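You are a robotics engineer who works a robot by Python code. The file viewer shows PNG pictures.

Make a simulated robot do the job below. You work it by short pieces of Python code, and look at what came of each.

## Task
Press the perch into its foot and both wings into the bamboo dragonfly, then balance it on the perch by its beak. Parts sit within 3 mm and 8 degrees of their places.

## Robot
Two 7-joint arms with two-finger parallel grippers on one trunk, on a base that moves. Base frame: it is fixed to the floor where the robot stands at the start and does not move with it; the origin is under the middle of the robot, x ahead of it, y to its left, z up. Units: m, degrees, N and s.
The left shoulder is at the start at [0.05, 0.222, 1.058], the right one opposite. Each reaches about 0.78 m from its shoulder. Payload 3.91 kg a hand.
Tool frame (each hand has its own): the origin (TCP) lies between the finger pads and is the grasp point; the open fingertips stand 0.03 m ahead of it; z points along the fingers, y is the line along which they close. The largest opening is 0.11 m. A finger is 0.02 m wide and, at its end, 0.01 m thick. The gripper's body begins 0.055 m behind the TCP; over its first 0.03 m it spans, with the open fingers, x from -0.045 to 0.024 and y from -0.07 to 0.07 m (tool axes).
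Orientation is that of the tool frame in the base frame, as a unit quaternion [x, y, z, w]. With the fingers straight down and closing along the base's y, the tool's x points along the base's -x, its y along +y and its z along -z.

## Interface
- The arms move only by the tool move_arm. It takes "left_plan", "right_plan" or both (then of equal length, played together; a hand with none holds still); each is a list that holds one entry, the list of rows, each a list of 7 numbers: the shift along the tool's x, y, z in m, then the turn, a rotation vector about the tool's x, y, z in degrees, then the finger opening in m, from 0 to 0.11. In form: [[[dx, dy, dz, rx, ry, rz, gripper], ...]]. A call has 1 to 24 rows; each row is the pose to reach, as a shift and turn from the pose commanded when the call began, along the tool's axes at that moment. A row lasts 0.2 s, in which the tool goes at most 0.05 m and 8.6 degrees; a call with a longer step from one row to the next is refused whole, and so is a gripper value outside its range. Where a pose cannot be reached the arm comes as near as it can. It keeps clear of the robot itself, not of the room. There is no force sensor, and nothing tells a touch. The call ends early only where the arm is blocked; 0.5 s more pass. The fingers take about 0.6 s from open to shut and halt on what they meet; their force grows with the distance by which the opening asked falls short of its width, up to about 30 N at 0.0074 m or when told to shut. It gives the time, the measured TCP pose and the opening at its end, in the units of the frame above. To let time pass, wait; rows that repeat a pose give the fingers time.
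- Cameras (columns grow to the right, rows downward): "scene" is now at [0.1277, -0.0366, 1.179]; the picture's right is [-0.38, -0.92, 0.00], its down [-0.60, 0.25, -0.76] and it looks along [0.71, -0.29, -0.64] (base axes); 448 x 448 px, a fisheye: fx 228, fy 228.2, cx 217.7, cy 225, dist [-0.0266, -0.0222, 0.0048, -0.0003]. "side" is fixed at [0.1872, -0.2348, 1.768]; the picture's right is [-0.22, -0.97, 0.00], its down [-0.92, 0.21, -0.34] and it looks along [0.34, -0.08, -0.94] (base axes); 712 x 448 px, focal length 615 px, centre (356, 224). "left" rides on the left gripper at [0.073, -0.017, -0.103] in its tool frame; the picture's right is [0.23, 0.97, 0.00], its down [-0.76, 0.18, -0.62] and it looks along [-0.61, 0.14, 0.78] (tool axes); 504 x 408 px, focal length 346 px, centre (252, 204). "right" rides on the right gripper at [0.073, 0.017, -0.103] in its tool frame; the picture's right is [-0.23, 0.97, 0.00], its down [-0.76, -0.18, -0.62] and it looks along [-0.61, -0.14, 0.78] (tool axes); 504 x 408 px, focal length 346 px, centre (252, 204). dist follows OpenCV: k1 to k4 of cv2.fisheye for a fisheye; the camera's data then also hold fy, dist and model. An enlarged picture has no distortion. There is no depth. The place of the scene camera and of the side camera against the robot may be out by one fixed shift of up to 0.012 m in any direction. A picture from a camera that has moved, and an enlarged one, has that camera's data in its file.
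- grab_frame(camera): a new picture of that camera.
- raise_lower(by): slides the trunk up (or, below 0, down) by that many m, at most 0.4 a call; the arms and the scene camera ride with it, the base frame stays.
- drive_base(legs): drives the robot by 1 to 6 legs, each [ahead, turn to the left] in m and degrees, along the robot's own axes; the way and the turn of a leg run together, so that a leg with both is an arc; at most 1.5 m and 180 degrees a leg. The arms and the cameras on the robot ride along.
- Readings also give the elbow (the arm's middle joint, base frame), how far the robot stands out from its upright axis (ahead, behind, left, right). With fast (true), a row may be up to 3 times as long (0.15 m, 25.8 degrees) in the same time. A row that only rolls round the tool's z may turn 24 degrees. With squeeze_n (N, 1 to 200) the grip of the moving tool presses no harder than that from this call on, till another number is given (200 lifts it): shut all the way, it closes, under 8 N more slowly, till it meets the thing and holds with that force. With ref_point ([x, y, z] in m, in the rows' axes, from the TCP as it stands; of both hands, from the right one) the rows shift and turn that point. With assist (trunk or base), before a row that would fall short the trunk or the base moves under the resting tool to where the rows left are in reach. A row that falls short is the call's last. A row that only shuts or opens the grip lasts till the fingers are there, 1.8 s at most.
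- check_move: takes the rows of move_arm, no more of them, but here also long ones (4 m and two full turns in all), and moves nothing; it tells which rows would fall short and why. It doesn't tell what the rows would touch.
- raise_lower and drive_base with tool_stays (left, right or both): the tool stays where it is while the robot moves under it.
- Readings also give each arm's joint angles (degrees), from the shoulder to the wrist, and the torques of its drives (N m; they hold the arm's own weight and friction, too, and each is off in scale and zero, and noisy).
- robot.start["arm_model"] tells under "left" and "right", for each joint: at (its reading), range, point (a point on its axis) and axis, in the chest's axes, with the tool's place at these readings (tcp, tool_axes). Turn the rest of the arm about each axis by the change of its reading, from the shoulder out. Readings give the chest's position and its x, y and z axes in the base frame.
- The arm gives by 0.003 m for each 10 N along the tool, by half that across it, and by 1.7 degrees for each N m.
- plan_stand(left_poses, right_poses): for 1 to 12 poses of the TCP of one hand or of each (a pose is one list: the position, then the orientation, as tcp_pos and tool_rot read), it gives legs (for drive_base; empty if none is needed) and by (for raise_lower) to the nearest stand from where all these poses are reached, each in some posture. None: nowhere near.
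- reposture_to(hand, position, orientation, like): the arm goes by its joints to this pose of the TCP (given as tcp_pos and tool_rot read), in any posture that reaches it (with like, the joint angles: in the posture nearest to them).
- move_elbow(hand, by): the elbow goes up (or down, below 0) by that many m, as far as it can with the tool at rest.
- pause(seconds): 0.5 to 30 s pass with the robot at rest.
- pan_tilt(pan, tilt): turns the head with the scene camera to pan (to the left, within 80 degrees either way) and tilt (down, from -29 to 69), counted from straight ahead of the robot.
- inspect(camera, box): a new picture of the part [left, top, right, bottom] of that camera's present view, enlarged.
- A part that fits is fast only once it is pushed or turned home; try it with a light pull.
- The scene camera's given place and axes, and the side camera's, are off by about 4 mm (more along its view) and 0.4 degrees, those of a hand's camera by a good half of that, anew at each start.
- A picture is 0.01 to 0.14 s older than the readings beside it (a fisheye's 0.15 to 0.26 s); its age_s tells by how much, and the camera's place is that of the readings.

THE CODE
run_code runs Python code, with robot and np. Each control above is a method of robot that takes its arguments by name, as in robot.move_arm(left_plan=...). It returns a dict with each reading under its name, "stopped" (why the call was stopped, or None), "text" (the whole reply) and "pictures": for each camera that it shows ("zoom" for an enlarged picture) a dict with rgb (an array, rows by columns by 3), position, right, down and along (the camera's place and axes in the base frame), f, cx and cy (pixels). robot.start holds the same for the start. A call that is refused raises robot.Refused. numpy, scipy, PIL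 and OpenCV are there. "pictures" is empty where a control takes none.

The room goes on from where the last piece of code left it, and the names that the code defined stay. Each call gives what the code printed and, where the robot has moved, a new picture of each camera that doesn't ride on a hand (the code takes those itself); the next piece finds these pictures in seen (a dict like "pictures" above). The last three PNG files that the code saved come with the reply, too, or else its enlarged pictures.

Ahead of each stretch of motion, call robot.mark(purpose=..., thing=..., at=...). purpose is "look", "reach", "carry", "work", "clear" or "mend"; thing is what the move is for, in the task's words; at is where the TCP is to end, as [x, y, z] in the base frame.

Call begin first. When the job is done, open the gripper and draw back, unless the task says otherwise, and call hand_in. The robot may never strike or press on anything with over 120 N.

Request:
begin()

```text
The code runs in /workdir/runs/start0.
t: 0.0
left_tcp_pos: [0.3988, -0.0557, 1.0874]
left_tool_rot: [-0.002, 1.0, 0.0, 0.0]
left_gripper_width: 0.11
left_joint angles: [111.4, 0.0, -74.8, 72.2, -73.1, 110.1, -101.9]
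left_joint torques: [12.88, 2.38, 5.46, -1.19, -0.18, 0.02, 0.04]
left_elbow: [0.3271, 0.2036, 1.1725]
right_tcp_pos: [0.2795, -0.2892, 1.03]
right_tool_rot: [0.001, 1.0, 0.0, -0.001]
right_gripper_width: 0.11
right_joint angles: [-4.7, 113.1, 32.8, 128.7, -55.0, 95.1, -131.8]
right_joint torques: [4.39, 6.69, 4.8, -3.24, 0.02, 0.13, -0.02]
right_elbow: [0.0752, -0.4923, 1.1809]
trunk travel left (down, up): [-0.3, 0.182]
robot x, y, heading: [0.0028, 0.0023, 0.1]
stands out: [0.445, 0.293, 0.293, 0.564]
chest position: [-0.0009, 0.0003, 1.0584]
chest axes: [[1.0, 0.0, 0.0], [0.0, 1.0, 0.0], [0.0, 0.0, 1.0]]
head pan, tilt: [-22.6, 40.1]
at 0 s; pictures: scene, side
```

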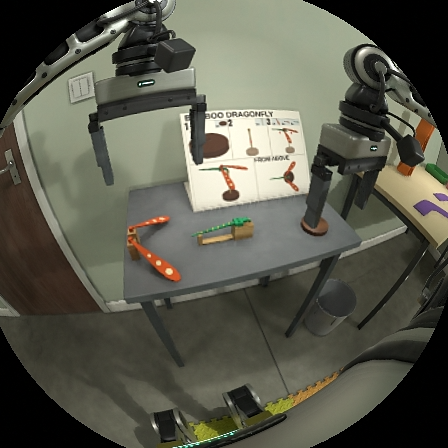

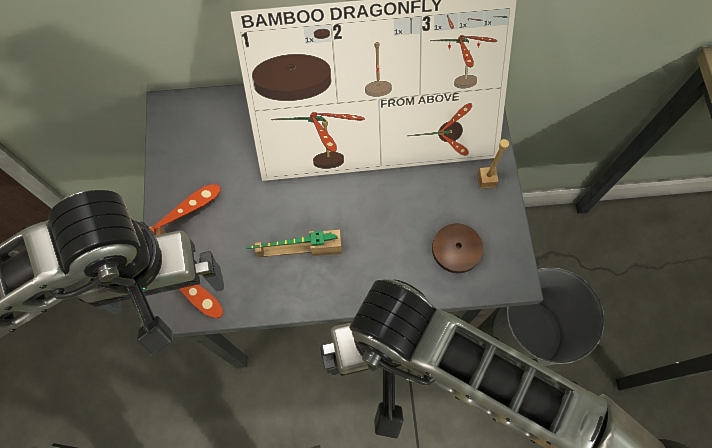

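```python
import cv2, os
from PIL import Image
print(robot.start.keys())
print(robot.start['arm_model'])
def save(p,name):
    Image.fromarray(np.asarray(p['rgb']).astype(np.uint8)).save(name)
def zoom(cam,box,name):
    r=robot.inspect(camera=cam,box=box); p=r['pictures']['zoom']; save(p,name); return p
z1=zoom('side',[225,0,525,190],'z1.png')
z2=zoom('side',[235,205,355,280],'z2.png')
z3=zoom('side',[410,125,530,285],'z3.png')
print({k:v for k,v in z1.items() if k!='rgb'}, z1['rgb'].shape)
```

```text
dict_keys(['stopped', 'text', 't', 'left_tcp_pos', 'left_tool_rot', 'left_gripper_width', 'left_joint angles', 'left_joint torques', 'left_elbow', 'right_tcp_pos', 'right_tool_rot', 'right_gripper_width', 'right_joint angles', 'right_joint torques', 'right_elbow', 'trunk travel left (down, up)', 'robot x, y, heading', 'stands out', 'chest position', 'chest axes', 'head pan, tilt', 'pictures', 'arm_model'])
{'left': {'at': [111.41, 0.05, -74.83, 72.18, -73.09, 110.12, -101.89], 'range': [[-66.0, 170.0], [-23.0, 147.0], [-147.0, 147.0], [2.0, 144.0], [-164.0, 164.0], [-115.0, 115.0], [-172.0, 172.0]], 'point': [[0.05, 0.1578, 0.0], [0.05, 0.2222, 0.0], [0.1331, 0.2223, 0.0326], [0.3252, 0.2032, 0.1135], [0.3614, 0.1245, 0.1507], [0.3996, -0.0554, 0.218], [0.3995, -0.0554, 0.163]], 'axis': [[0.0, -1.0, 0.0], [-0.365, 0.0, 0.931], [-0.931, -0.0009, -0.365], [0.3525, -0.2616, -0.8985], [-0.1948, 0.9186, -0.3439], [0.9783, 0.2073, -0.0002], [0.0003, -0.0001, 1.0]], 'slides': [False, False, False, False, False, False, False], 'tcp': [0.3995, -0.0554, 0.028], 'tool_axes': [[-1.0, -0.0013, 0.0003], [-0.0013, 1.0, 0.0001], [-0.0003, 0.0001, -1.0]]}, 'right': {'at': [-4.74, 113.06, 32.8, 128.74, -54.97, 95.1, -131.84], 'range': [[-66.0, 170.0], [-23.0, 147.0], [-147.0, 147.0], [2.0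, 144.0], [-164.0, 164.0], [-115.0, 115.0], [-172.0, 172.0]], 'point': [[0.05, -0.1578, 0.0], [0.05, -0.2222, 0.0], [0.0529, -0.3044, 0.0349], [0.0772, -0.4918, 0.1247], [0.15, -0.4352, 0.1444], [0.2803, -0.29, 0.1618], [0.2803, -0.29, 0.1068]], 'axis': [[0.0, -1.0, 0.0], [-0.9966, 0.0, 0.0826], [0.0323, -0.9201, 0.3904], [-0.4759, 0.3293, 0.8155], [0.6653, 0.7412, 0.089], [-0.7442, 0.668, -0.0002], [0.0002, 0.0, -1.0]], 'slides': [False, False, False, False, False, False, False], 'tcp': [0.2804, -0.29, -0.0282], 'tool_axes': [[-1.0, 0.0012, -0.0002], [0.0012, 1.0, 0.0], [0.0002, 0.0, -1.0]]}}
{'position': array([ 0.1872, -0.2348,  1.768 ]), 'right': array([-0.2242, -0.9745,  0.    ]), 'down': array([-0.915 ,  0.2105, -0.3442]), 'along': array([ 0.3355, -0.0772, -0.9389]), 'f': 1451.1, 'cx': 311.2, 'cy': 528.2, 'age_s': 0.12} (448, 712, 3)
at 0 s; pictures: z1.png, z2.png, z3.png
```

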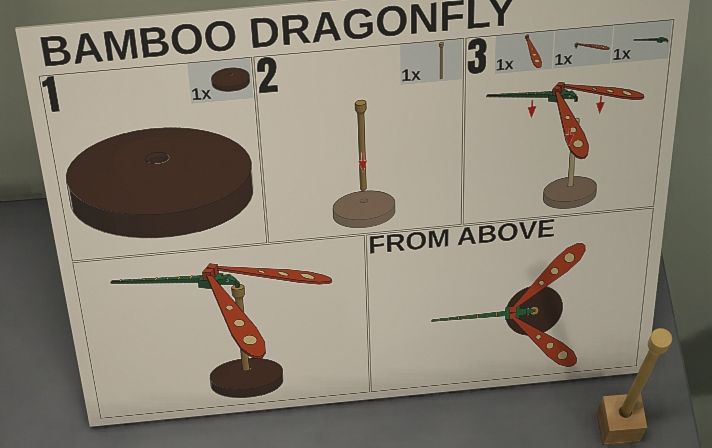

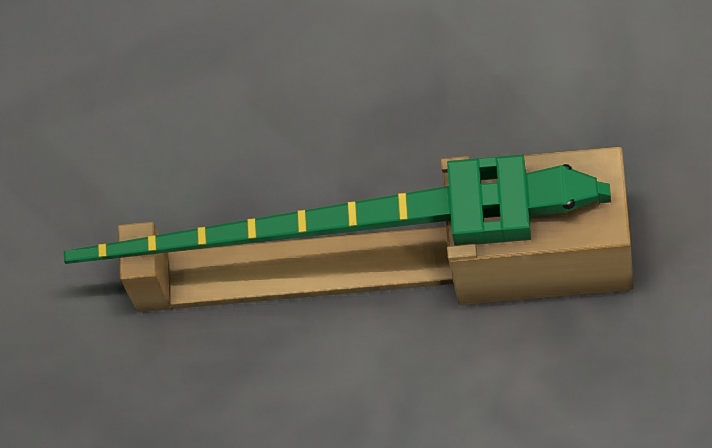

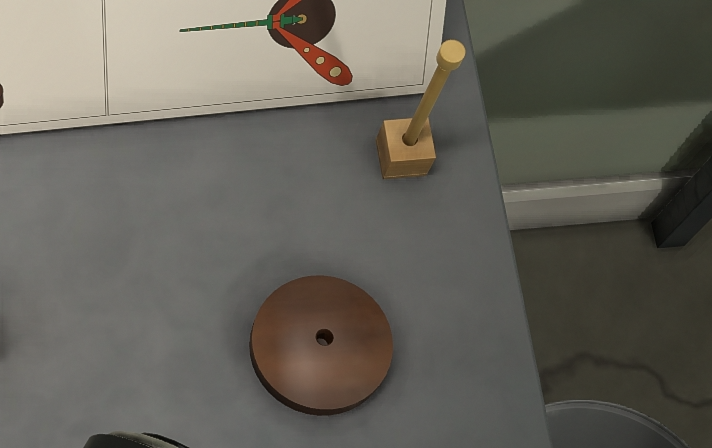

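```python
z1=zoom('side',[260,95,380,175],'z1.png')
z2=zoom('side',[390,90,510,170],'z2.png')
z3=zoom('scene',[115,200,195,290],'z3.png')
print({k:v for k,v in z3.items() if k!='rgb'}, z3['rgb'].shape)
```

```text
{'position': array([ 0.1277, -0.0366,  1.179 ]), 'right': array([-0.3846, -0.9231,  0.    ]), 'down': array([-0.5952,  0.248 , -0.7644]), 'along': array([ 0.7056, -0.294 , -0.6448]), 'f': 1023.2, 'cx': 533.1, 'cy': 121.7, 'age_s': 0.22} (448, 448, 3)
at 0 s; pictures: z1.png, z2.png, z3.png
```

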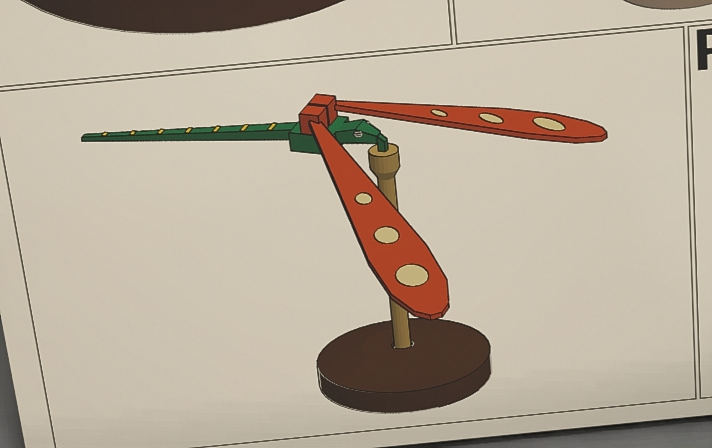

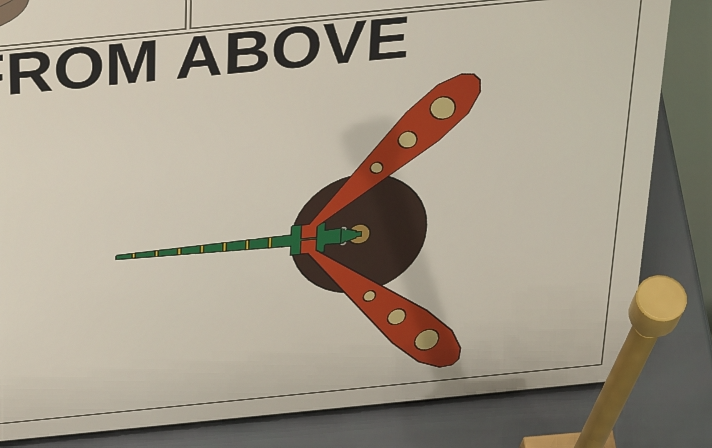

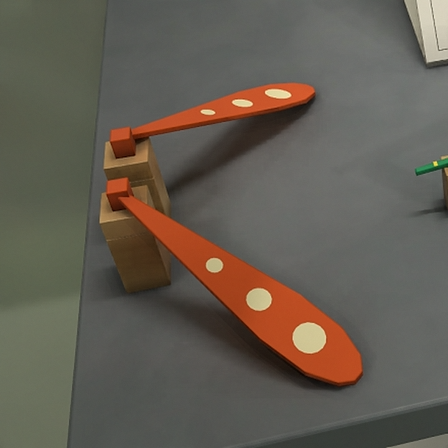

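```python
def grab(cam,name=None):
    r=robot.grab_frame(camera=cam); p=r['pictures'][cam]
    if name: save(p,name)
    return p
L0=grab('left','l0.png'); R0=grab('right','r0.png')
z3=zoom('scene',[185,195,265,265],'z3.png')
print({k:v for k,v in L0.items() if k!='rgb'})
```

```text
{'position': array([ 0.3264, -0.0732,  1.1876]), 'right': array([-2.286e-01,  9.736e-01, -7.000e-04]), 'down': array([0.7604, 0.1789, 0.6242]), 'along': array([ 0.6078,  0.1421, -0.7812]), 'f': 346.2, 'cx': 252.0, 'cy': 204.0, 'age_s': 0.049}
at 0 s; pictures: l0.png, r0.png, z3.png
```

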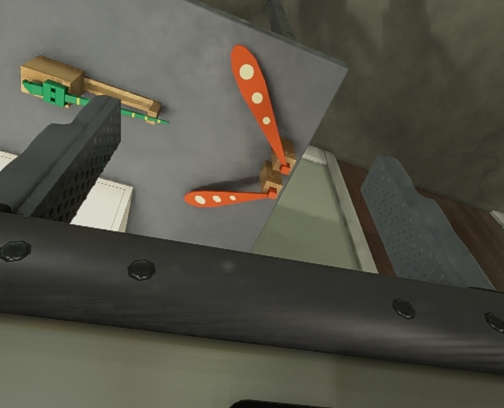

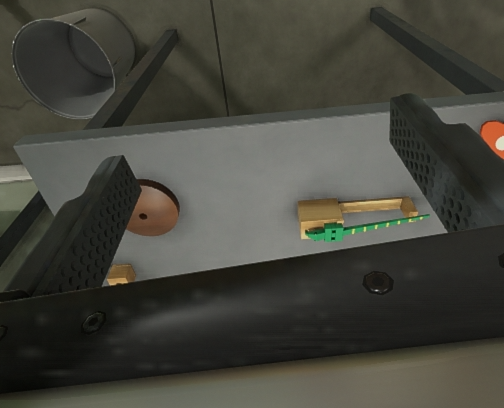

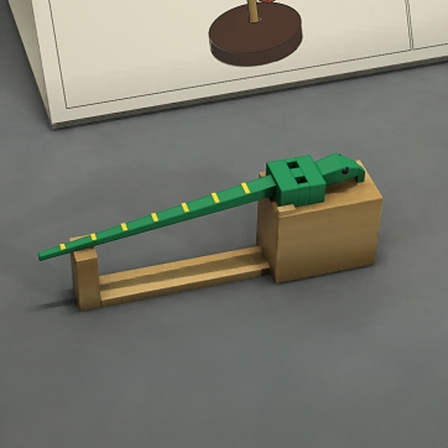

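```python
Z={}
Z['l_root']=zoom('left',[240,130,324,198],'z1.png')
Z['l_body']=zoom('left',[10,50,114,134],'z2.png')
Z['r_body']=zoom('right',[285,185,369,253],'z3.png')
for k,p in Z.items(): print(k,p['rgb'].shape,{k:v for k,v in p.items() if k!='rgb'})
```

```text
l_root (408, 504, 3) {'position': array([ 0.3264, -0.0732,  1.1876]), 'right': array([-2.286e-01,  9.736e-01, -7.000e-04]), 'down': array([0.7604, 0.1789, 0.6242]), 'along': array([ 0.6078,  0.1421, -0.7812]), 'f': 2077.1, 'cx': 72.0, 'cy': 444.0, 'age_s': 0.049}
l_body (408, 504, 3) {'position': array([ 0.3264, -0.0732,  1.1876]), 'right': array([-2.286e-01,  9.736e-01, -7.000e-04]), 'down': array([0.7604, 0.1789, 0.6242]), 'along': array([ 0.6078,  0.1421, -0.7812]), 'f': 1677.7, 'cx': 1172.8, 'cy': 746.8, 'age_s': 0.049}
r_body (408, 504, 3) {'position': array([ 0.2074, -0.273 ,  1.1327]), 'right': array([0.2293, 0.9734, 0.0013]), 'down': array([ 0.7609, -0.1801,  0.6233]), 'along': array([ 0.6069, -0.1419, -0.782 ]), 'f': 2077.1, 'cx': -198.0, 'cy': 114.0, 'age_s': 0.028}
at 0 s; pictures: z1.png, z2.png, z3.png
```

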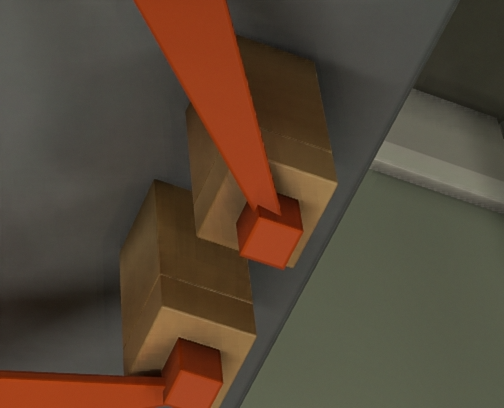

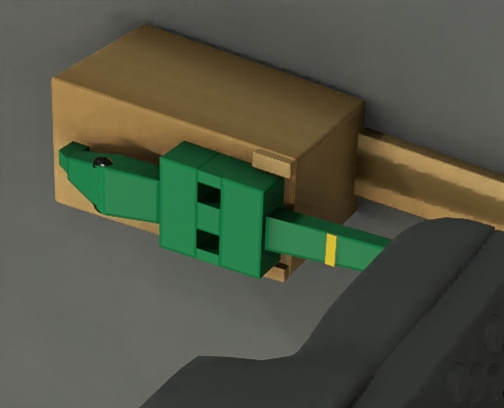

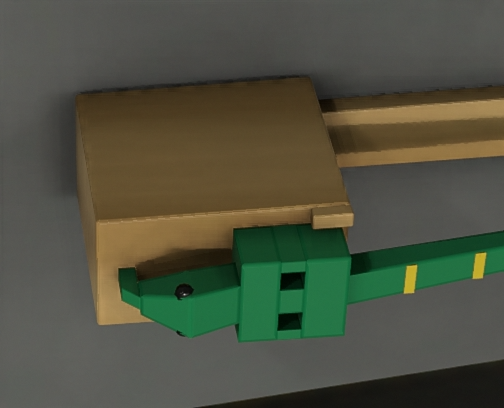

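```python
from scipy.spatial.transform import Rotation as Rot
from scipy.optimize import least_squares
def ray(p,u,v):
    d=np.array(p['along'])+(u-p['cx'])/p['f']*np.array(p['right'])+(v-p['cy'])/p['f']*np.array(p['down'])
    return np.array(p['position'],float), d/np.linalg.norm(d)
def proj(p,X):
    X=np.asarray(X,float); d=X-np.array(p['position'])
    z=d@np.array(p['along'])
    return np.stack([p['cx']+p['f']*(d@np.array(p['right']))/z, p['cy']+p['f']*(d@np.array(p['down']))/z],-1)
def tri(obs):
    A=np.zeros((3,3)); b=np.zeros(3); rs=[]
    for p,u,v in obs:
        o,d=ray(p,u,v); M=np.eye(3)-np.outer(d,d); A+=M; b+=M@o; rs.append((o,M))
    X=np.linalg.solve(A,b)
    return X, [round(1000*float(np.linalg.norm(M@(X-o))),1) for o,M in rs]
def onz(p,u,v,z):
    o,d=ray(p,u,v); return o+d*(z-o[2])/d[2]
np.set_printoptions(precision=4,suppress=True,linewidth=150)
Z['s_body']=zoom('side',[235,205,355,280],'tmp.png')
Z['s_perch']=zoom('side',[410,125,530,285],'tmp.png')
Z['c_body']=zoom('scene',[185,195,265,265],'tmp.png')
Z['c_wing']=zoom('scene',[115,200,195,290],'tmp.png')
print('near slot',tri([(Z['s_body'],491,213),(Z['l_body'],209,192),(Z['r_body'],293,281),(Z['c_body'],299,180)]))
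print('far slot',tri([(Z['s_body'],488,171),(Z['l_body'],208,243),(Z['r_body'],289,321),(Z['c_body'],293,165)]))
print('cradle near bottom head corner',tri([(Z['s_body'],633,289),(Z['l_body'],147,24),(Z['r_body'],77,95),(Z['c_body'],374,264)]))
print('cradle near top head corner',tri([(Z['s_body'],629,244),(Z['l_body'],52,78),(Z['r_body'],97,221),(Z['c_body'],382,197)]))
print('tail',tri([(Z['s_body'],65,256),(Z['c_body'],39,255)]))
print('near wing root',tri([(Z['l_root'],272,241),(Z['c_wing'],118,185)]))
print('far wing root',tri([(Z['l_root'],191,394),(Z['c_wing'],121,135)]))
Z['r_foot']=zoom('right',[100,170,200,295],'z1.png')
Z['s_foot']=zoom('side',[400,210,519,285],'z2.png')
Z['s_per']=zoom('side',[435,128,554,203],'z3.png')
```

```text
near slot (array([ 0.5042, -0.2456,  0.8304]), [3.8, 1.2, 3.2, 4.5])
far slot (array([ 0.5161, -0.2476,  0.8297]), [4.1, 0.8, 3.4, 5.4])
cradle near bottom head corner (array([ 0.4912, -0.281 ,  0.7773]), [3.7, 0.7, 3.0, 5.1])
cradle near top head corner (array([ 0.4912, -0.2811,  0.8185]), [3.8, 0.7, 2.7, 4.6])
tail (array([ 0.5303, -0.1314,  0.8014]), [3.8, 3.8])
near wing root (array([0.5383, 0.0143, 0.8363]), [3.6, 3.6])
far wing root (array([0.5825, 0.0098, 0.8316]), [3.6, 3.6])
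at 0 s; pictures: z1.png, z2.png, z3.png
```

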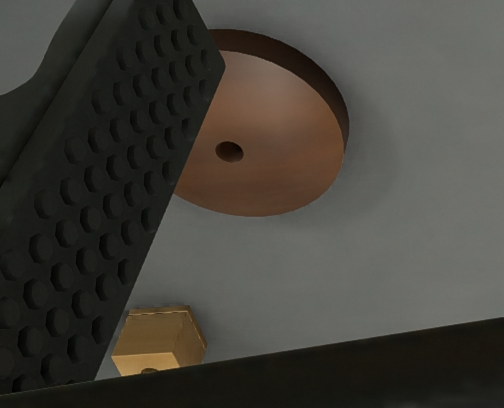

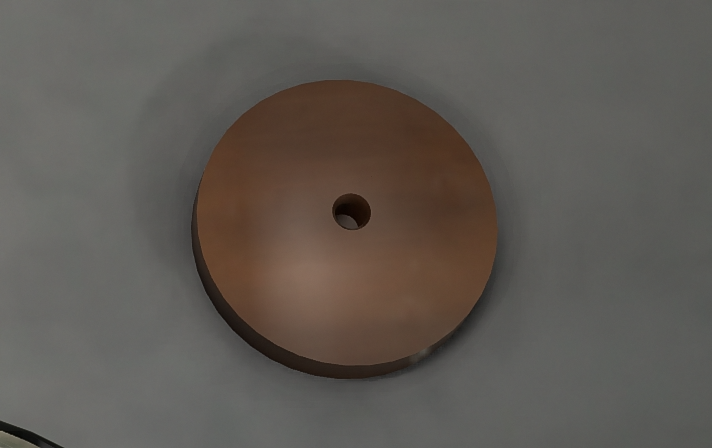

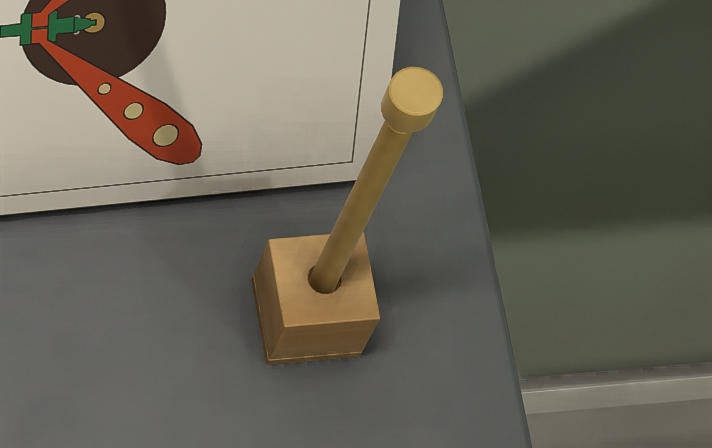

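```python
Z['c_root']=zoom('scene',[120,220,150,262],'z1.png')
Z['l_root2']=zoom('left',[235,145,319,213],'z2.png')
Z['l_wings']=zoom('left',[150,35,370,215],'z3.png')
print(Z['c_root']['f'])
```

```text
1671.2
at 0 s; pictures: z1.png, z2.png, z3.png
```

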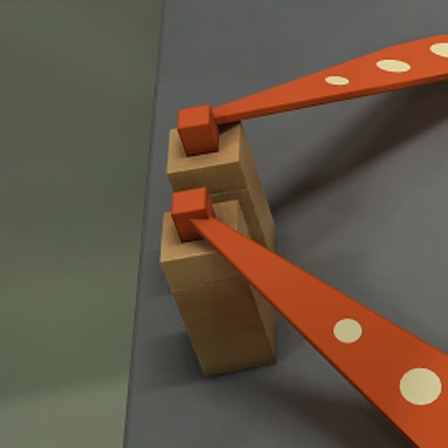

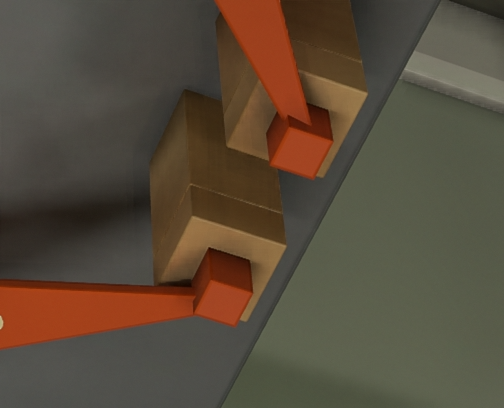

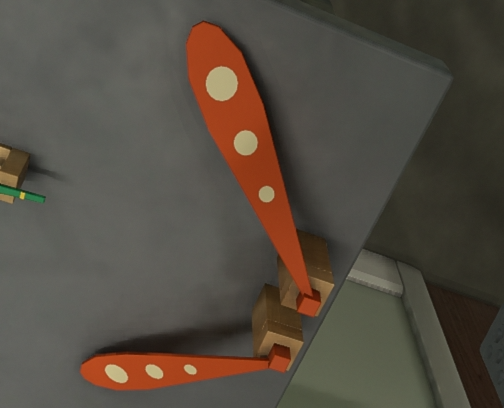

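```python
a=zoom('side',[430,8,510,58],'z1.png')
b=zoom('side',[300,105,345,133],'z2.png')
c=zoom('scene',[222,208,262,248],'z3.png'); Z['c_head']=c
```

```text
at 0 s; pictures: z1.png, z2.png, z3.png
```

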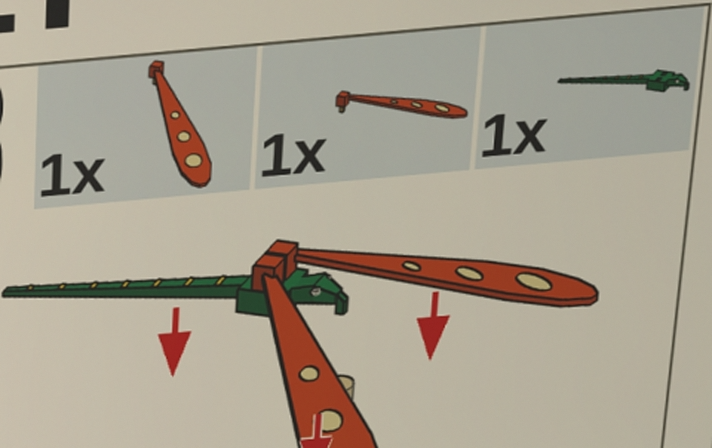

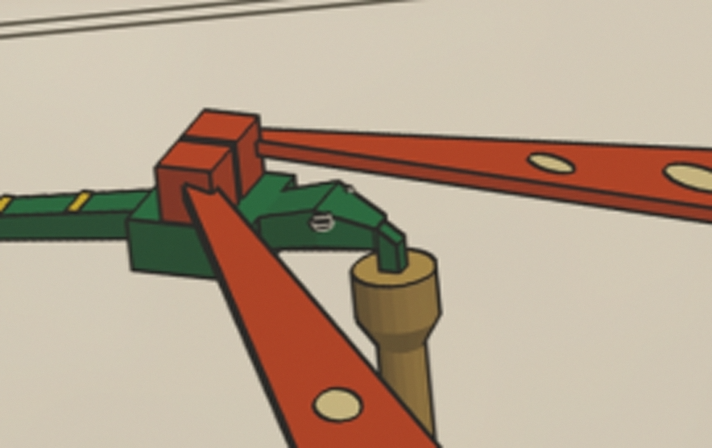

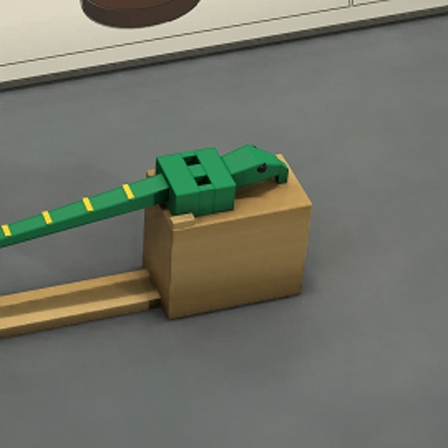

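```python
Z['s_wing']=zoom('side',[125,170,244,245],'z1.png')
Z['s_wing2']=zoom('side',[140,265,259,340],'z2.png')
Z['c_wing2']=zoom('scene',[122,208,186,284],'z3.png')
```

```text
at 0 s; pictures: z1.png, z2.png, z3.png
```

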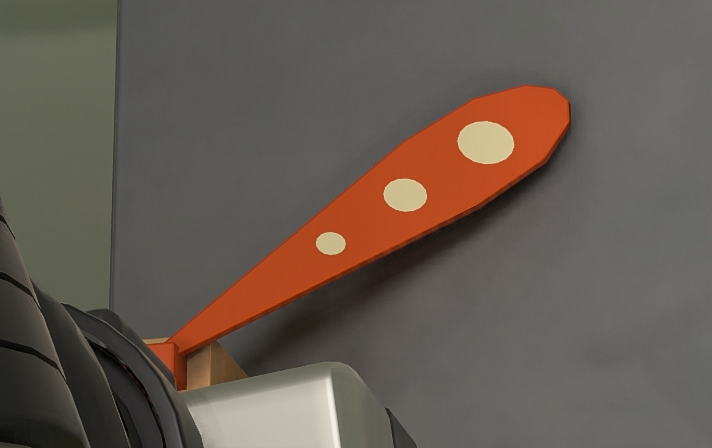

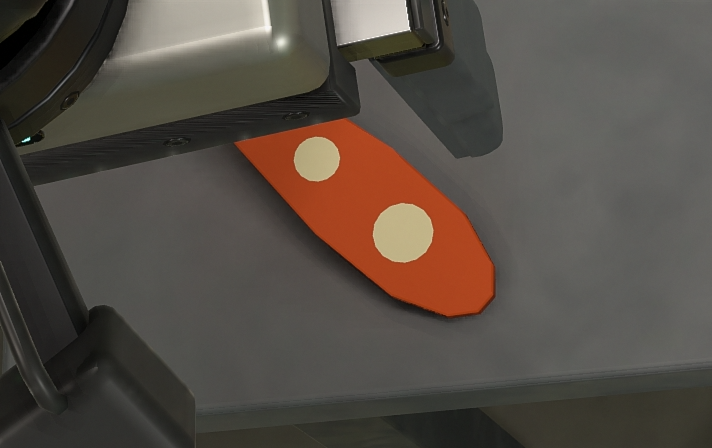

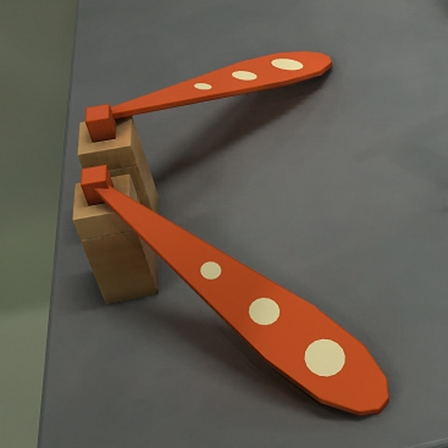

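```python
Z['l_w1']=zoom('left',[208,40,292,108],'z1.png')
Z['l_w2']=zoom('left',[178,165,262,233],'z2.png')
Z['l_b2']=zoom('left',[14,52,98,120],'z3.png')
```

```text
at 0 s; pictures: z1.png, z2.png, z3.png
```

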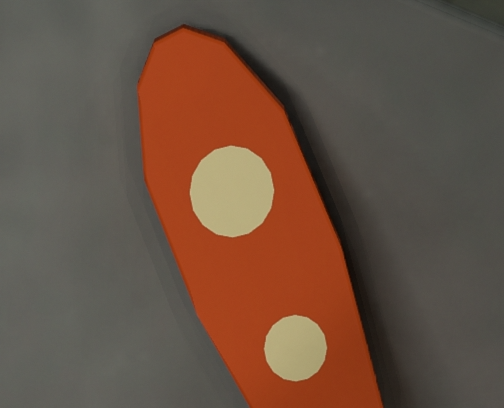

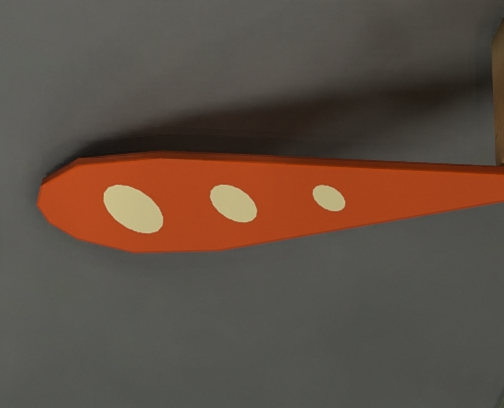

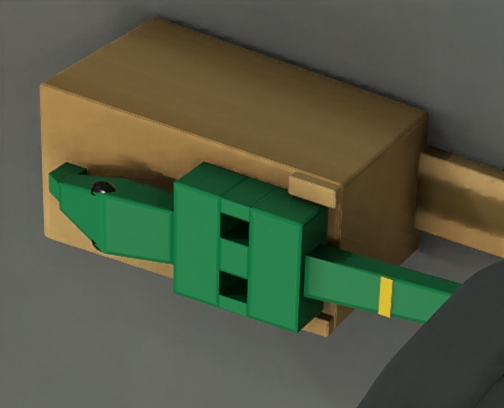

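```python
def dot(p,u,v):
    im=p['rgb'].astype(float); 
    g=im[...,2]; thr=(g[int(v),int(u)]+np.percentile(g[im[...,0]>im[...,1]*2],50))/2
    n,lab=cv2.connectedComponents((g>thr).astype(np.uint8))
    ys,xs=np.nonzero(lab==lab[int(v),int(u)])
    return xs.mean()+0.5, ys.mean()+0.5
OBS={}
def add(name,*o):
    OBS.setdefault(name,[]).extend(o)
def adddot(name,*o):
    for k,u,v in o:
        uu,vv=dot(Z[k],u,v); 
        assert abs(uu-u)<4 and abs(vv-v)<4,(name,k,uu,vv)
        add(name,(k,uu,vv))
adddot('F3',('s_wing',486,142),('l_w2',133,209),('c_wing2',287,64))
adddot('F2',('s_wing',405,195),('l_w2',233,203),('c_wing2',244,75))
adddot('F1',('s_wing',330,243),('l_w2',329,198),('c_wing2',203,86))
adddot('N3',('s_wing2',403,233),('l_w1',232,191),('c_wing2',324,357))
adddot('N2',('s_wing2',317,159),('l_w1',295,348),('c_wing2',264,311))
adddot('N1',('l_wings',266,194),('c_wing2',211,270))
add('Ftip',('s_wing',570,104),('l_w2',38,203))
add('Ntip',('s_wing2',480,311),('l_w1',184,27),('c_wing2',378,410))
add('T_rf',('s_body',449,161),('l_b2',298,332),('r_body',345,334),('c_head',156,156))
add('T_ff',('s_body',523,155),('l_b2',174,294),('r_body',239,341),('c_head',215,148))
add('T_fn',('s_body',528,227),('l_b2',174,181),('r_body',234,262),('c_head',234,183))
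add('T_rn',('s_body',453,233),('l_b2',303,222),('r_body',350,256),('c_head',171,192))
add('T_fnb',('s_body',531,240),('l_b2',204,162),('r_body',233,229),('c_head',233,208))
add('C_fft',('s_body',622,148),('l_b2',45,236),('r_body',98,324),('c_head',283,155))
add('C_fnt',('s_body',629,244),('l_b2',41,85),('r_body',97,221),('c_head',311,203))
add('C_fnb',('s_body',633,289),('l_b2',158,17),('r_body',77,95),('c_head',301,293))
add('C_rnb',('s_body',459,304),('l_b2',428,113),('r_body',309,76),('c_head',168,318))
add('hole',('s_foot',352,211.5),('r_foot',229.5,151.5))
add('H_nlt',('s_per',284,326),('r_foot',173,352)); add('H_nrt',('s_per',380,318),('r_foot',112,358))
add('H_nlb',('s_per',267,364),('r_foot',190,305)); add('H_nrb',('s_per',362,356),('r_foot',129,310))
add('N_a',('l_root2',283,129),('c_root',208,204)); add('N_b',('l_root2',332,140),('c_root',172,208))
add('N_c',('l_root2',317,179),('c_root',173,189)); add('N_d',('l_root2',270,168),('c_root',206,186))
add('F_a',('l_root2',206,279),('c_root',213,121)); add('F_b',('l_root2',252,289),('c_root',177,125))
add('F_c',('l_root2',238,326),('c_root',179,108)); add('F_d',('l_root2',193,315),('c_root',211,105))
add('F_ab',('l_root2',210,248),('c_root',218,151)); add('F_bb',('l_root2',250,258),('c_root',186,155))
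add('tail',('s_body',65,256),('c_body',39,255))
def corr(p,dp,dr):
    q=dict(p); R=Rot.from_rotvec(dr).as_matrix()
    q['position']=np.array(p['position'])+dp
    for k in('right','down','along'): q[k]=R@np.array(p[k])
    return q
names=list(OBS)
X0=np.array([tri([(Z[k],u,v) for k,u,v in OBS[n]])[0] for n in names])
ci={'s':0,'c':1,'l':2,'r':3}
def res(x):
    C=x[:24].reshape(4,6); sh=x[24:27]; X=x[27:].reshape(-1,3); r=[]
    Q={k:corr(Z[k],C[ci[k[0]],:3]+(sh if k[0] in 'sc' else 0),C[ci[k[0]],3:]) for k in Z}
    for n,P in zip(names,X):
        for k,u,v in OBS[n]:
            r+=list((proj(Q[k],P)-[u,v])/1.2)
    for i in range(4):
        s=1 if i<2 else .6
        r+=list(C[i,:3]/(.003*s))+list(C[i,3:]/np.radians(.3*s))
    r+=list(sh/.005)
    D=dict(zip(names,X))
    for a in ['C_rnb','H_nlb','H_nrb']: r.append((D[a][2]-D['C_fnb'][2])/.0005)
    for a,b in [('F3','N3'),('F2','N2'),('F1','N1'),('F_a','N_a')]: r.append((D[a][2]-D[b][2])/.001)
    return np.array(r)
sol=least_squares(res,np.r_[np.zeros(27),X0.ravel()],loss='soft_l1',x_scale=1e-3)
x=sol.x; C=x[:24].reshape(4,6); sh=x[24:27]; D=dict(zip(names,x[27:].reshape(-1,3)))
print(sol.cost,np.abs(sol.fun).max()); print(C[:,:3]*1000,np.degrees(C[:,3:]),sh*1000)
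for n in names: print(n,D[n])
```

```text
33.57071306477917 3.8436210636257093
[[-1.3351  0.0037 -0.7671]
 [ 0.1443  0.7036  1.4685]
 [-0.7374  0.4387  1.7108]
 [ 1.3297 -0.727  -2.4344]] [[-0.0667  0.0913  0.0211]
 [ 0.3386 -0.5158 -0.0301]
 [-0.0829  0.1957 -0.0126]
 [-0.0757  0.027  -0.0144]] [-3.7263  2.0706  1.6879]
F3 [ 0.6386 -0.0761  0.7967]
F2 [ 0.6221 -0.0536  0.8087]
F1 [ 0.6073 -0.0336  0.8194]
N3 [ 0.4479 -0.0507  0.7966]
N2 [ 0.4696 -0.0333  0.8086]
N1 [ 0.489  -0.018   0.8193]
Ftip [ 0.6505 -0.0995  0.7858]
Ntip [ 0.4255 -0.065   0.7831]
T_rf [ 0.5174 -0.2357  0.8344]
T_ff [ 0.5149 -0.2564  0.8341]
T_fn [ 0.4947 -0.2544  0.8327]
T_rn [ 0.4969 -0.2331  0.8339]
T_fnb [ 0.4943 -0.2536  0.8235]
C_fft [ 0.5151 -0.2834  0.8225]
C_fnt [ 0.4873 -0.2795  0.8224]
C_fnb [ 0.4873 -0.2793  0.7817]
C_rnb [ 0.4937 -0.2309  0.7818]
hole [ 0.4511 -0.4702  0.8025]
H_nlt [ 0.5488 -0.5396  0.8083]
H_nrt [ 0.5445 -0.5664  0.8098]
H_nlb [ 0.5484 -0.5396  0.7816]
H_nrb [ 0.5446 -0.5675  0.7817]
N_a [0.5284 0.0104 0.8462]
N_b [0.5267 0.0196 0.8494]
N_c [0.5364 0.0194 0.8486]
N_d [0.5383 0.0106 0.845 ]
F_a [0.5667 0.0052 0.8462]
F_b [0.5651 0.0146 0.8489]
F_c [0.576  0.0144 0.8474]
F_d [0.5776 0.0053 0.8443]
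F_ab [0.5675 0.0067 0.8337]
F_bb [0.5669 0.0154 0.8354]
tail [ 0.5216 -0.1282  0.8129]
at 0 s; pictures: none, as the robot has not moved
```

```python
CAM={'side':(C[0,:3]+sh,C[0,3:]),'scene':(C[1,:3]+sh,C[1,3:]),'left':(C[2,:3],C[2,3:]),'right':(C[3,:3],C[3,3:])}
Q={k:corr(Z[k],*CAM[{'s':'side','c':'scene','l':'left','r':'right'}[k[0]]]) for k in Z}
S0=corr(robot.start['pictures']['side'],*CAM['side'])
zt=0.7817
print('sheet bottom',onz(S0,262,180,zt),onz(S0,497,160,zt))
print('table',onz(S0,541,292,zt),onz(S0,147,91,zt),onz(S0,180,333,zt))
print('holder hole',onz(Q['s_per'],324.5,279,.809),'stem at hole',onz(Q['s_per'],326,281,.809))
for z in (.88,.89,.9,.91,.92,.93): print(z,onz(Q['s_per'],416,92,z))
Z['c_sheet']=zoom('scene',[170,90,330,220],'z1.png')
Z['r_f1']=zoom('right',[60,140,180,240],'z2.png')
Z['r_f2']=zoom('right',[370,80,490,180],'z3.png')
```

```text
sheet bottom [ 0.65   -0.1726  0.7817] [ 0.5952 -0.586   0.7817]
table [ 0.3495 -0.5844  0.7817] [0.8754 0.0039 0.7817] [0.4149 0.0018 0.7817]
holder hole [ 0.5601 -0.5549  0.809 ] stem at hole [ 0.5594 -0.5551  0.809 ]
0.88 [ 0.5797 -0.5716  0.88  ]
0.89 [ 0.5753 -0.5678  0.89  ]
0.9 [ 0.5708 -0.564   0.9   ]
0.91 [ 0.5663 -0.5602  0.91  ]
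0.92 [ 0.5619 -0.5564  0.92  ]
0.93 [ 0.5574 -0.5526  0.93  ]
at 0 s; pictures: z1.png, z2.png, z3.png
```

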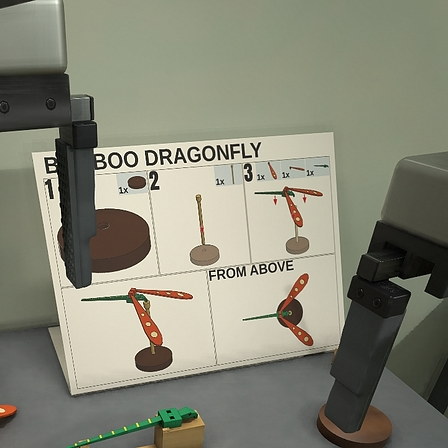

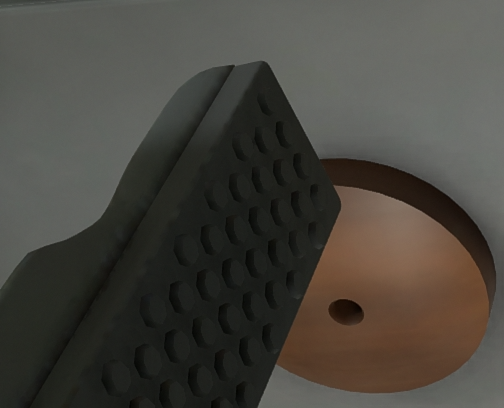

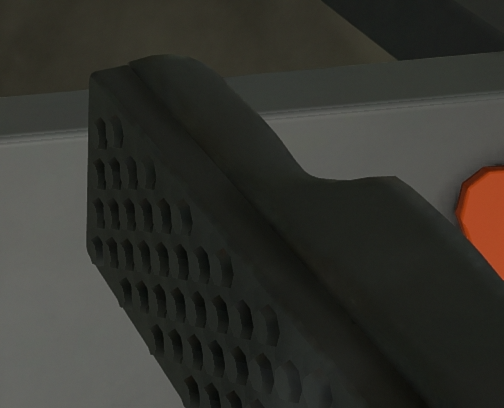

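```python
def pose_of(r,h='right'):
    return np.array(r[h+'_tcp_pos']), Rot.from_quat(r[h+'_tool_rot'])
P0,R0_=pose_of(robot.start)
p=Z['r_f1']
M=R0_.as_matrix()
print('mount',M.T@(p['position']-P0),[M.T@p[k] for k in('right','down','along')])
def in_tool(p,P,R):
    q=dict(p); M=R.as_matrix(); q['position']=M.T@(p['position']-P)
    for k in('right','down','along'): q[k]=M.T@p[k]
    return q
def on_plane(p,u,v,n,c):
    o,d=ray(p,u,v); n=np.array(n,float); return o+d*(c-o@n)/(d@n)
t1=in_tool(Z['r_f1'],P0,R0_); t2=in_tool(Z['r_f2'],P0,R0_)
for t,pts,y in((t1,[(266,60),(342,206),(268,392)],-.055),(t2,[(91,73),(86,257),(185,406)],.055)):
    for u,v in pts: print(on_plane(t,u,v,[0,1,0],y),on_plane(t,u,v,[0,0,1],.03))
Qs=corr(Z['c_sheet'],*CAM['scene'])
print('sheet top left',tri([(S0,231,12),(Qs,32,153)]))
print('sheet bot left',tri([(S0,262,180),(Qs,72,395)]))
def Rdown(yaw=0,tilt=0):
    # fingers down, tool x = -base x turned by yaw; tilt>0: fingers point forward (toward -tool x)
    return Rot.from_euler('z',yaw,degrees=True)*Rot.from_quat([0,1,0,0])*Rot.from_euler('y',-tilt,degrees=True)
print(Rdown(0,20).as_matrix())
def PS(p,R): return list(map(float,p))+list(map(float,R.as_quat()))
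for nm,p,R in [('perch',(.56,-.555,.935),Rdown(-20,25)),('perch0',(.56,-.555,.95),Rdown(-7,0)),('perch15',(.56,-.555,.97),Rdown(-20,15)),('foot',(.451,-.47,.93),Rdown(-20,25)),('far',(.5714,.01,.872),Rdown(-7.4,0)),('farup',(.5714,.01,.92),Rdown(-7.4,0)),('near',(.527,.015,.872),Rdown(-7.4,0)),('slot',(.512,-.246,.872),Rdown(-7.4,0)),('body',(.507,-.235,.858),Rdown(-97.4,0)),('body2',(.507,-.235,.858),Rdown(82.6,0))]:
    r=robot.plan_stand(right_poses=[PS(p,R)]); print(nm,r['text'])
```

```text
mount [ 0.0723  0.0161 -0.1026] [array([-0.2273,  0.9739, -0.0018]), array([-0.76  , -0.1786, -0.6248]), array([-0.6087, -0.1407,  0.7808])]
[ 0.0103 -0.055   0.0271] [ 0.009  -0.0566  0.03  ]
[-0.009  -0.055   0.0267] [-0.0111 -0.0568  0.03  ]
[-0.0094 -0.055  -0.0032] [-0.0367 -0.0788  0.03  ]
[0.0125 0.055  0.022 ] [0.0087 0.0575 0.03  ]
[-0.0071  0.055   0.0226] [-0.0118  0.0573  0.03  ]
[-0.0065  0.055  -0.0042] [-0.034   0.0686  0.03  ]
sheet top left (array([ 0.7941, -0.1911,  1.0453]), [0.3, 0.3])
sheet bot left (array([ 0.648 , -0.1734,  0.7853]), [0.6, 0.6])
[[-0.9397  0.      0.342 ]
 [ 0.      1.      0.    ]
 [-0.342   0.     -0.9397]]
perch legs: [[0.0, -45.0], [0.1061, 0.0], [0.0, 45.0]]
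by: 0.0
perch0 legs: [[0.0, -26.6], [0.1677, 0.0], [0.0, 26.6]]
by: 0.0
perch15 legs: [[0.0, -45.0], [0.1061, 0.0], [0.0, 45.0]]
by: 0.0
foot legs: []
by: 0.0
far legs: [[0.0, 45.0], [0.1061, 0.0], [0.0, -45.0]]
by: 0.0
farup legs: [[0.0, 63.4], [0.1677, 0.0], [0.0, -63.4]]
by: 0.0
near legs: [[0.0, 15.0]]
by: 0.0
slot legs: []
by: 0.0
body legs: []
by: 0.0
body2 legs: []
by: 0.0
at 0 s; pictures: scene, side
```

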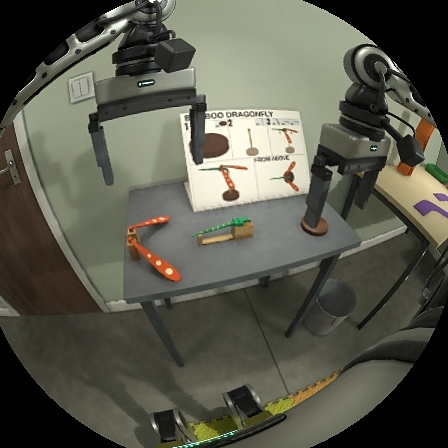

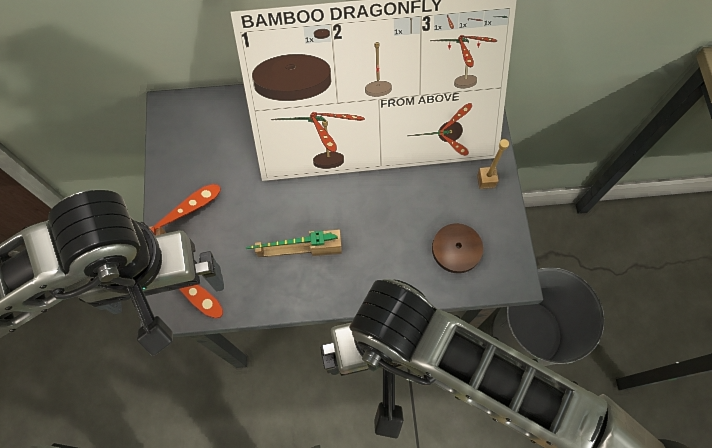

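```python
cmd={'right':(np.array([0.28,-0.29,1.03]),Rot.from_quat([0,1,0,0])),'left':(np.array([0.399,-0.0555,1.087]),Rot.from_quat([0,1,0,0]))}
def rows_for(h,poses):
    P,R=cmd[h]; out=[]
    for p,r,g in poses:
        out.append([float(v) for v in R.inv().apply(np.array(p)-P)]+[float(v) for v in (R.inv()*r).as_rotvec(degrees=True)]+[float(g)])
    return out
def chk(h,poses):
    r=robot.check_move(**{h+'_plan':[rows_for(h,poses)]}); return r['text']
for nm,p,R in [('perch25',(.55,-.55,.935),Rdown(-20,25)),('perch25up',(.55,-.55,.975),Rdown(-20,25)),('perch0',(.56,-.555,.94),Rdown(-7,0)),('perch15',(.555,-.555,.98),Rdown(-20,15)),('far',(.5714,.01,.872),Rdown(-7.4,0)),('farup',(.5714,.01,.92),Rdown(-7.4,0)),('near',(.527,.015,.872),Rdown(-7.4,0))]:
    print(nm,chk('right',[(p,R,.03)]))
Z['c_floor']=zoom('scene',[110,280,330,448],'z1.png')
```

```text
perch25 every row is in reach
perch25up every row is in reach
perch0 right hand would fall short: row 1 (row 1: joint 1, 7 at its end (1 is at the shoulder); short by 0.108 m and 2.0 degrees; no clear posture reaches the last pose from here; it does with the base 0.1 m ahead and 0.0 to the left; it does with the tool turned by [-4.0, -30.0, 0.0] degrees about the base axes; with assist the robot looks for a place from which the rows are in reach)
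perch15 right hand would fall short: row 1 (row 1: joint 1, 7 at its end (1 is at the shoulder); short by 0.01 m and 0.0 degrees; another posture of the arm reaches the last pose; with assist the robot looks for a place from which the rows are in reach)
far right hand would fall short: row 1 (row 1: the arm would meet the other arm; short by 0.26 m and 4.0 degrees; another posture of the arm reaches the last pose; with assist the robot looks for a place from which the rows are in reach)
farup right hand would fall short: row 1 (row 1: the arm would meet the other arm; short by 0.251 m and 4.0 degrees; another posture of the arm reaches the last pose; with assist the robot looks for a place from which the rows are in reach)
near right hand would fall short: row 1 (row 1: the arm would meet the other arm; short by 0.248 m and 4.0 degrees; another posture of the arm reaches the last pose; with assist the robot looks for a place from which the rows are in reach)
at 0 s; pictures: scene, side, z1.png
```

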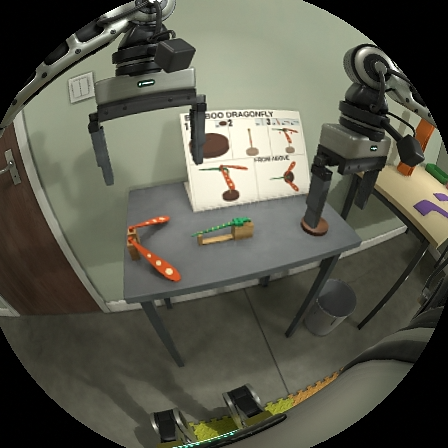

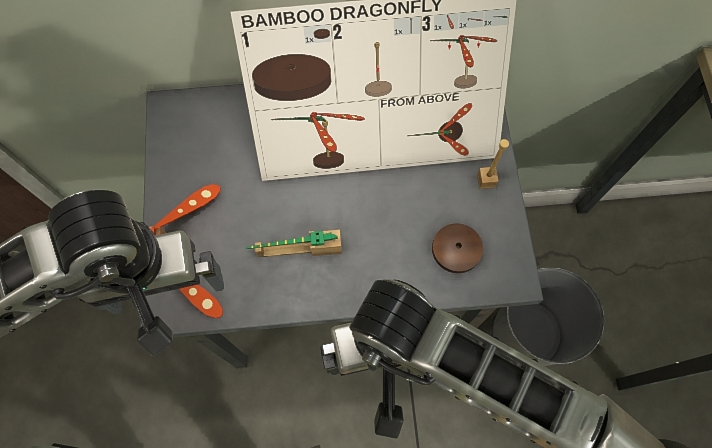

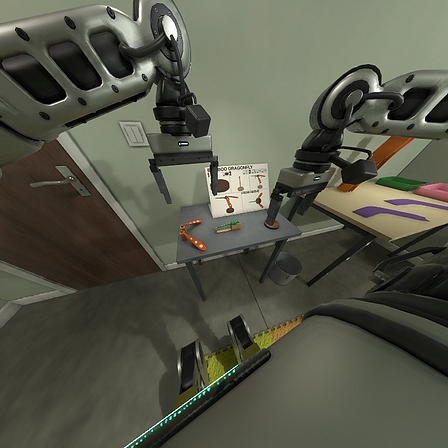

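```python
sc=robot.start['pictures']['scene']; print({k:v for k,v in sc.items() if k!='rgb'})
def fray(p,u,v):
    K=np.array([[p['f'],0,p['cx']],[0,p['fy'],p['cy']],[0,0,1]])
    a=cv2.fisheye.undistortPoints(np.array([[[u,v]]],float),K,np.array(p['dist'],float)).ravel()
    d=p['along']+a[0]*p['right']+a[1]*p['down']; return p['position'],d/np.linalg.norm(d)
for nm,u,v,z in [('leg',183,365,0),('leg2',289,336,0),('out1',165,410,.08),('out2',240,386,.08),('baseedge',205,422,.25),('baseedge',300,392,.25)]:
    o,d=fray(sc,u,v); print(nm,o+d*(z-o[2])/d[2])
print('leg side',onz(S0,243,364,0))
AM=robot.start['arm_model']
def fk(h,q):
    m=AM[h]; T=np.eye(4); pts=[]
    for i in range(7):
        a=np.array(m['axis'][i]); a=a/np.linalg.norm(a); p=np.array(m['point'][i])
        pts.append(T[:3,:3]@p+T[:3,3])
        R=Rot.from_rotvec(a*np.radians(q[i]-m['at'][i])).as_matrix(); A=np.eye(4); A[:3,:3]=R; A[:3,3]=p-R@p; T=T@A
    return T[:3,:3]@np.array(m['tcp'])+T[:3,3], Rot.from_matrix(T[:3,:3]@np.array(m['tool_axes']).T), np.array(pts)
q=list(AM['right']['at'])
for e in (2,10,20,30,45,60):
    q[3]=e; pts=fk('right',q)[2]; print(e,np.linalg.norm(pts[5]-pts[1]))
```

```text
{'position': array([ 0.1277, -0.0366,  1.179 ]), 'right': array([-0.3846, -0.9231,  0.    ]), 'down': array([-0.5952,  0.248 , -0.7644]), 'along': array([ 0.7056, -0.294 , -0.6448]), 'f': 228.0, 'cx': 217.7, 'cy': 225.0, 'fy': 228.2, 'dist': array([-0.0266, -0.0222,  0.0048, -0.0003]), 'model': 'fisheye', 'age_s': 0.22}
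leg [0.4655 0.0142 0.    ]
leg2 [ 0.3878 -0.5723  0.    ]
out1 [0.2381 0.1726 0.08  ]
out2 [ 0.2401 -0.1937  0.08  ]
baseedge [0.1254 0.015  0.25  ]
baseedge [ 0.0755 -0.3671  0.25  ]
leg side [0.4721 0.0254 0.    ]
2 0.5862322182420449
10 0.5868814107148393
20 0.5836741432191654
30 0.5760259764373169
45 0.556363622774714
60 0.5271848964489383
at 0 s; pictures: none, as the robot has not moved
```

```python
Z['c_gl']=zoom('scene',[80,60,220,200],'z1.png')
Z['c_gr']=zoom('scene',[290,120,400,245],'z2.png')
Z['s_gr']=zoom('side',[300,270,440,400],'z3.png')
```

```text
at 0 s; pictures: z1.png, z2.png, z3.png
```

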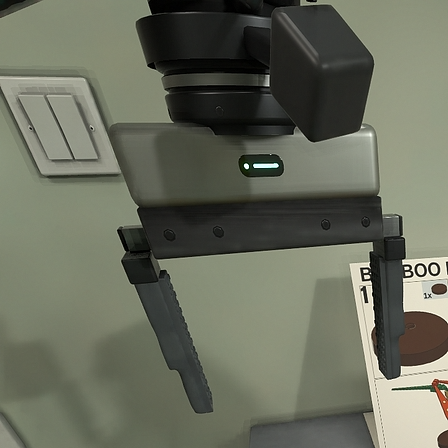

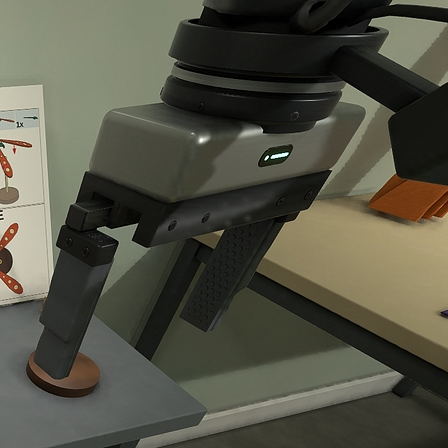

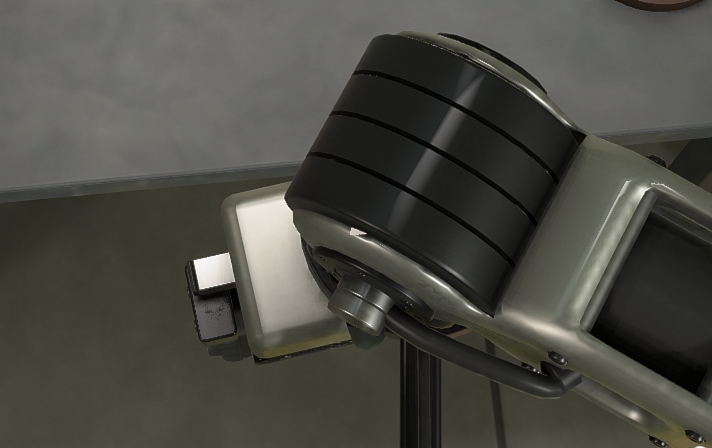

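```python
from scipy.spatial.transform import Slerp
MOUNT={}
for h,p in(('right',R0),('left',L0)):
    P,R=pose_of(robot.start,h); MOUNT[h]=in_tool(p,P,R); MOUNT[h].pop('rgb')
def cam_at(h,P,R,m=None):
    m=m or MOUNT[h]; q=dict(m); q['position']=P+R.apply(m['position'])
    for k in('right','down','along'): q[k]=R.apply(m[k])
    return q
def line(a,b,n,g0,g1,ease=True):
    (P0,R0),(P1,R1)=a,b; sl=Slerp([0,1],Rot.concatenate([R0,R1])); out=[]
    for i in range(1,n+1):
        t=i/n; s=(0.5*t+0.5*(3*t*t-2*t**3)) if ease else t
        out.append((np.array(P0)+(np.array(P1)-P0)*s,sl(s),g0+(g1-g0)*s))
    return out
for P,yaw,tilt in [((.33,.15,1.087),-40,12),((.33,.15,1.087),-45,15),((.31,.14,1.07),-45,15),((.30,.13,1.06),-42,15)]:
    R=Rdown(yaw,tilt); c=cam_at('left',np.array(P),R)
    print(P,yaw,tilt,proj(c,[[.506,-.245,.835],[.571,.01,.84],[.451,-.47,.92]]).round().tolist(),chk('left',line(cmd['left'],(P,R),12,.11,.11)))
Rp=Rdown(-25,26); zt_=Rp.apply([0,0,1])
cross=np.array([.5605,-.555,.866]); Pg=cross-.016*zt_; Ppre=Pg-.075*zt_
print(Pg,Ppre)
path=line(cmd['right'],(Ppre,Rp),12,.11,.04)
print(chk('right',path+[(Pg,Rp,.03),(Pg+[0,0,.05],Rp,.03),(np.array([.451,-.470,.9])-.016*zt_,Rp,.03),(np.array([.451,-.470,.865])-.016*zt_,Rp,.03)]))
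print(proj(cam_at('right',Ppre,Rp),[[.5605,-.555,.924],[.5605,-.555,.81]]),proj(cam_at('right',Pg,Rp),[[.5605,-.555,.783],[.5605,-.555,.81]]))
```

```text
(0.33, 0.15, 1.087) -40 12 [[91.0, 209.0], [251.0, 192.0], [-55.0, 267.0]] every row is in reach
(0.33, 0.15, 1.087) -45 15 [[117.0, 203.0], [270.0, 180.0], [-11.0, 263.0]] every row is in reach
(0.31, 0.14, 1.07) -45 15 [[128.0, 216.0], [283.0, 195.0], [-1.0, 276.0]] every row is in reach
(0.3, 0.13, 1.06) -42 15 [[121.0, 218.0], [282.0, 202.0], [-16.0, 276.0]] every row is in reach
[ 0.5541 -0.552   0.8804] [ 0.5243 -0.5381  0.9478]
every row is in reach
[[264.751  181.4872]
 [243.8833  27.2904]] [[236.5631  24.9297]
 [241.2507  63.2894]]
at 0 s; pictures: scene, side
```

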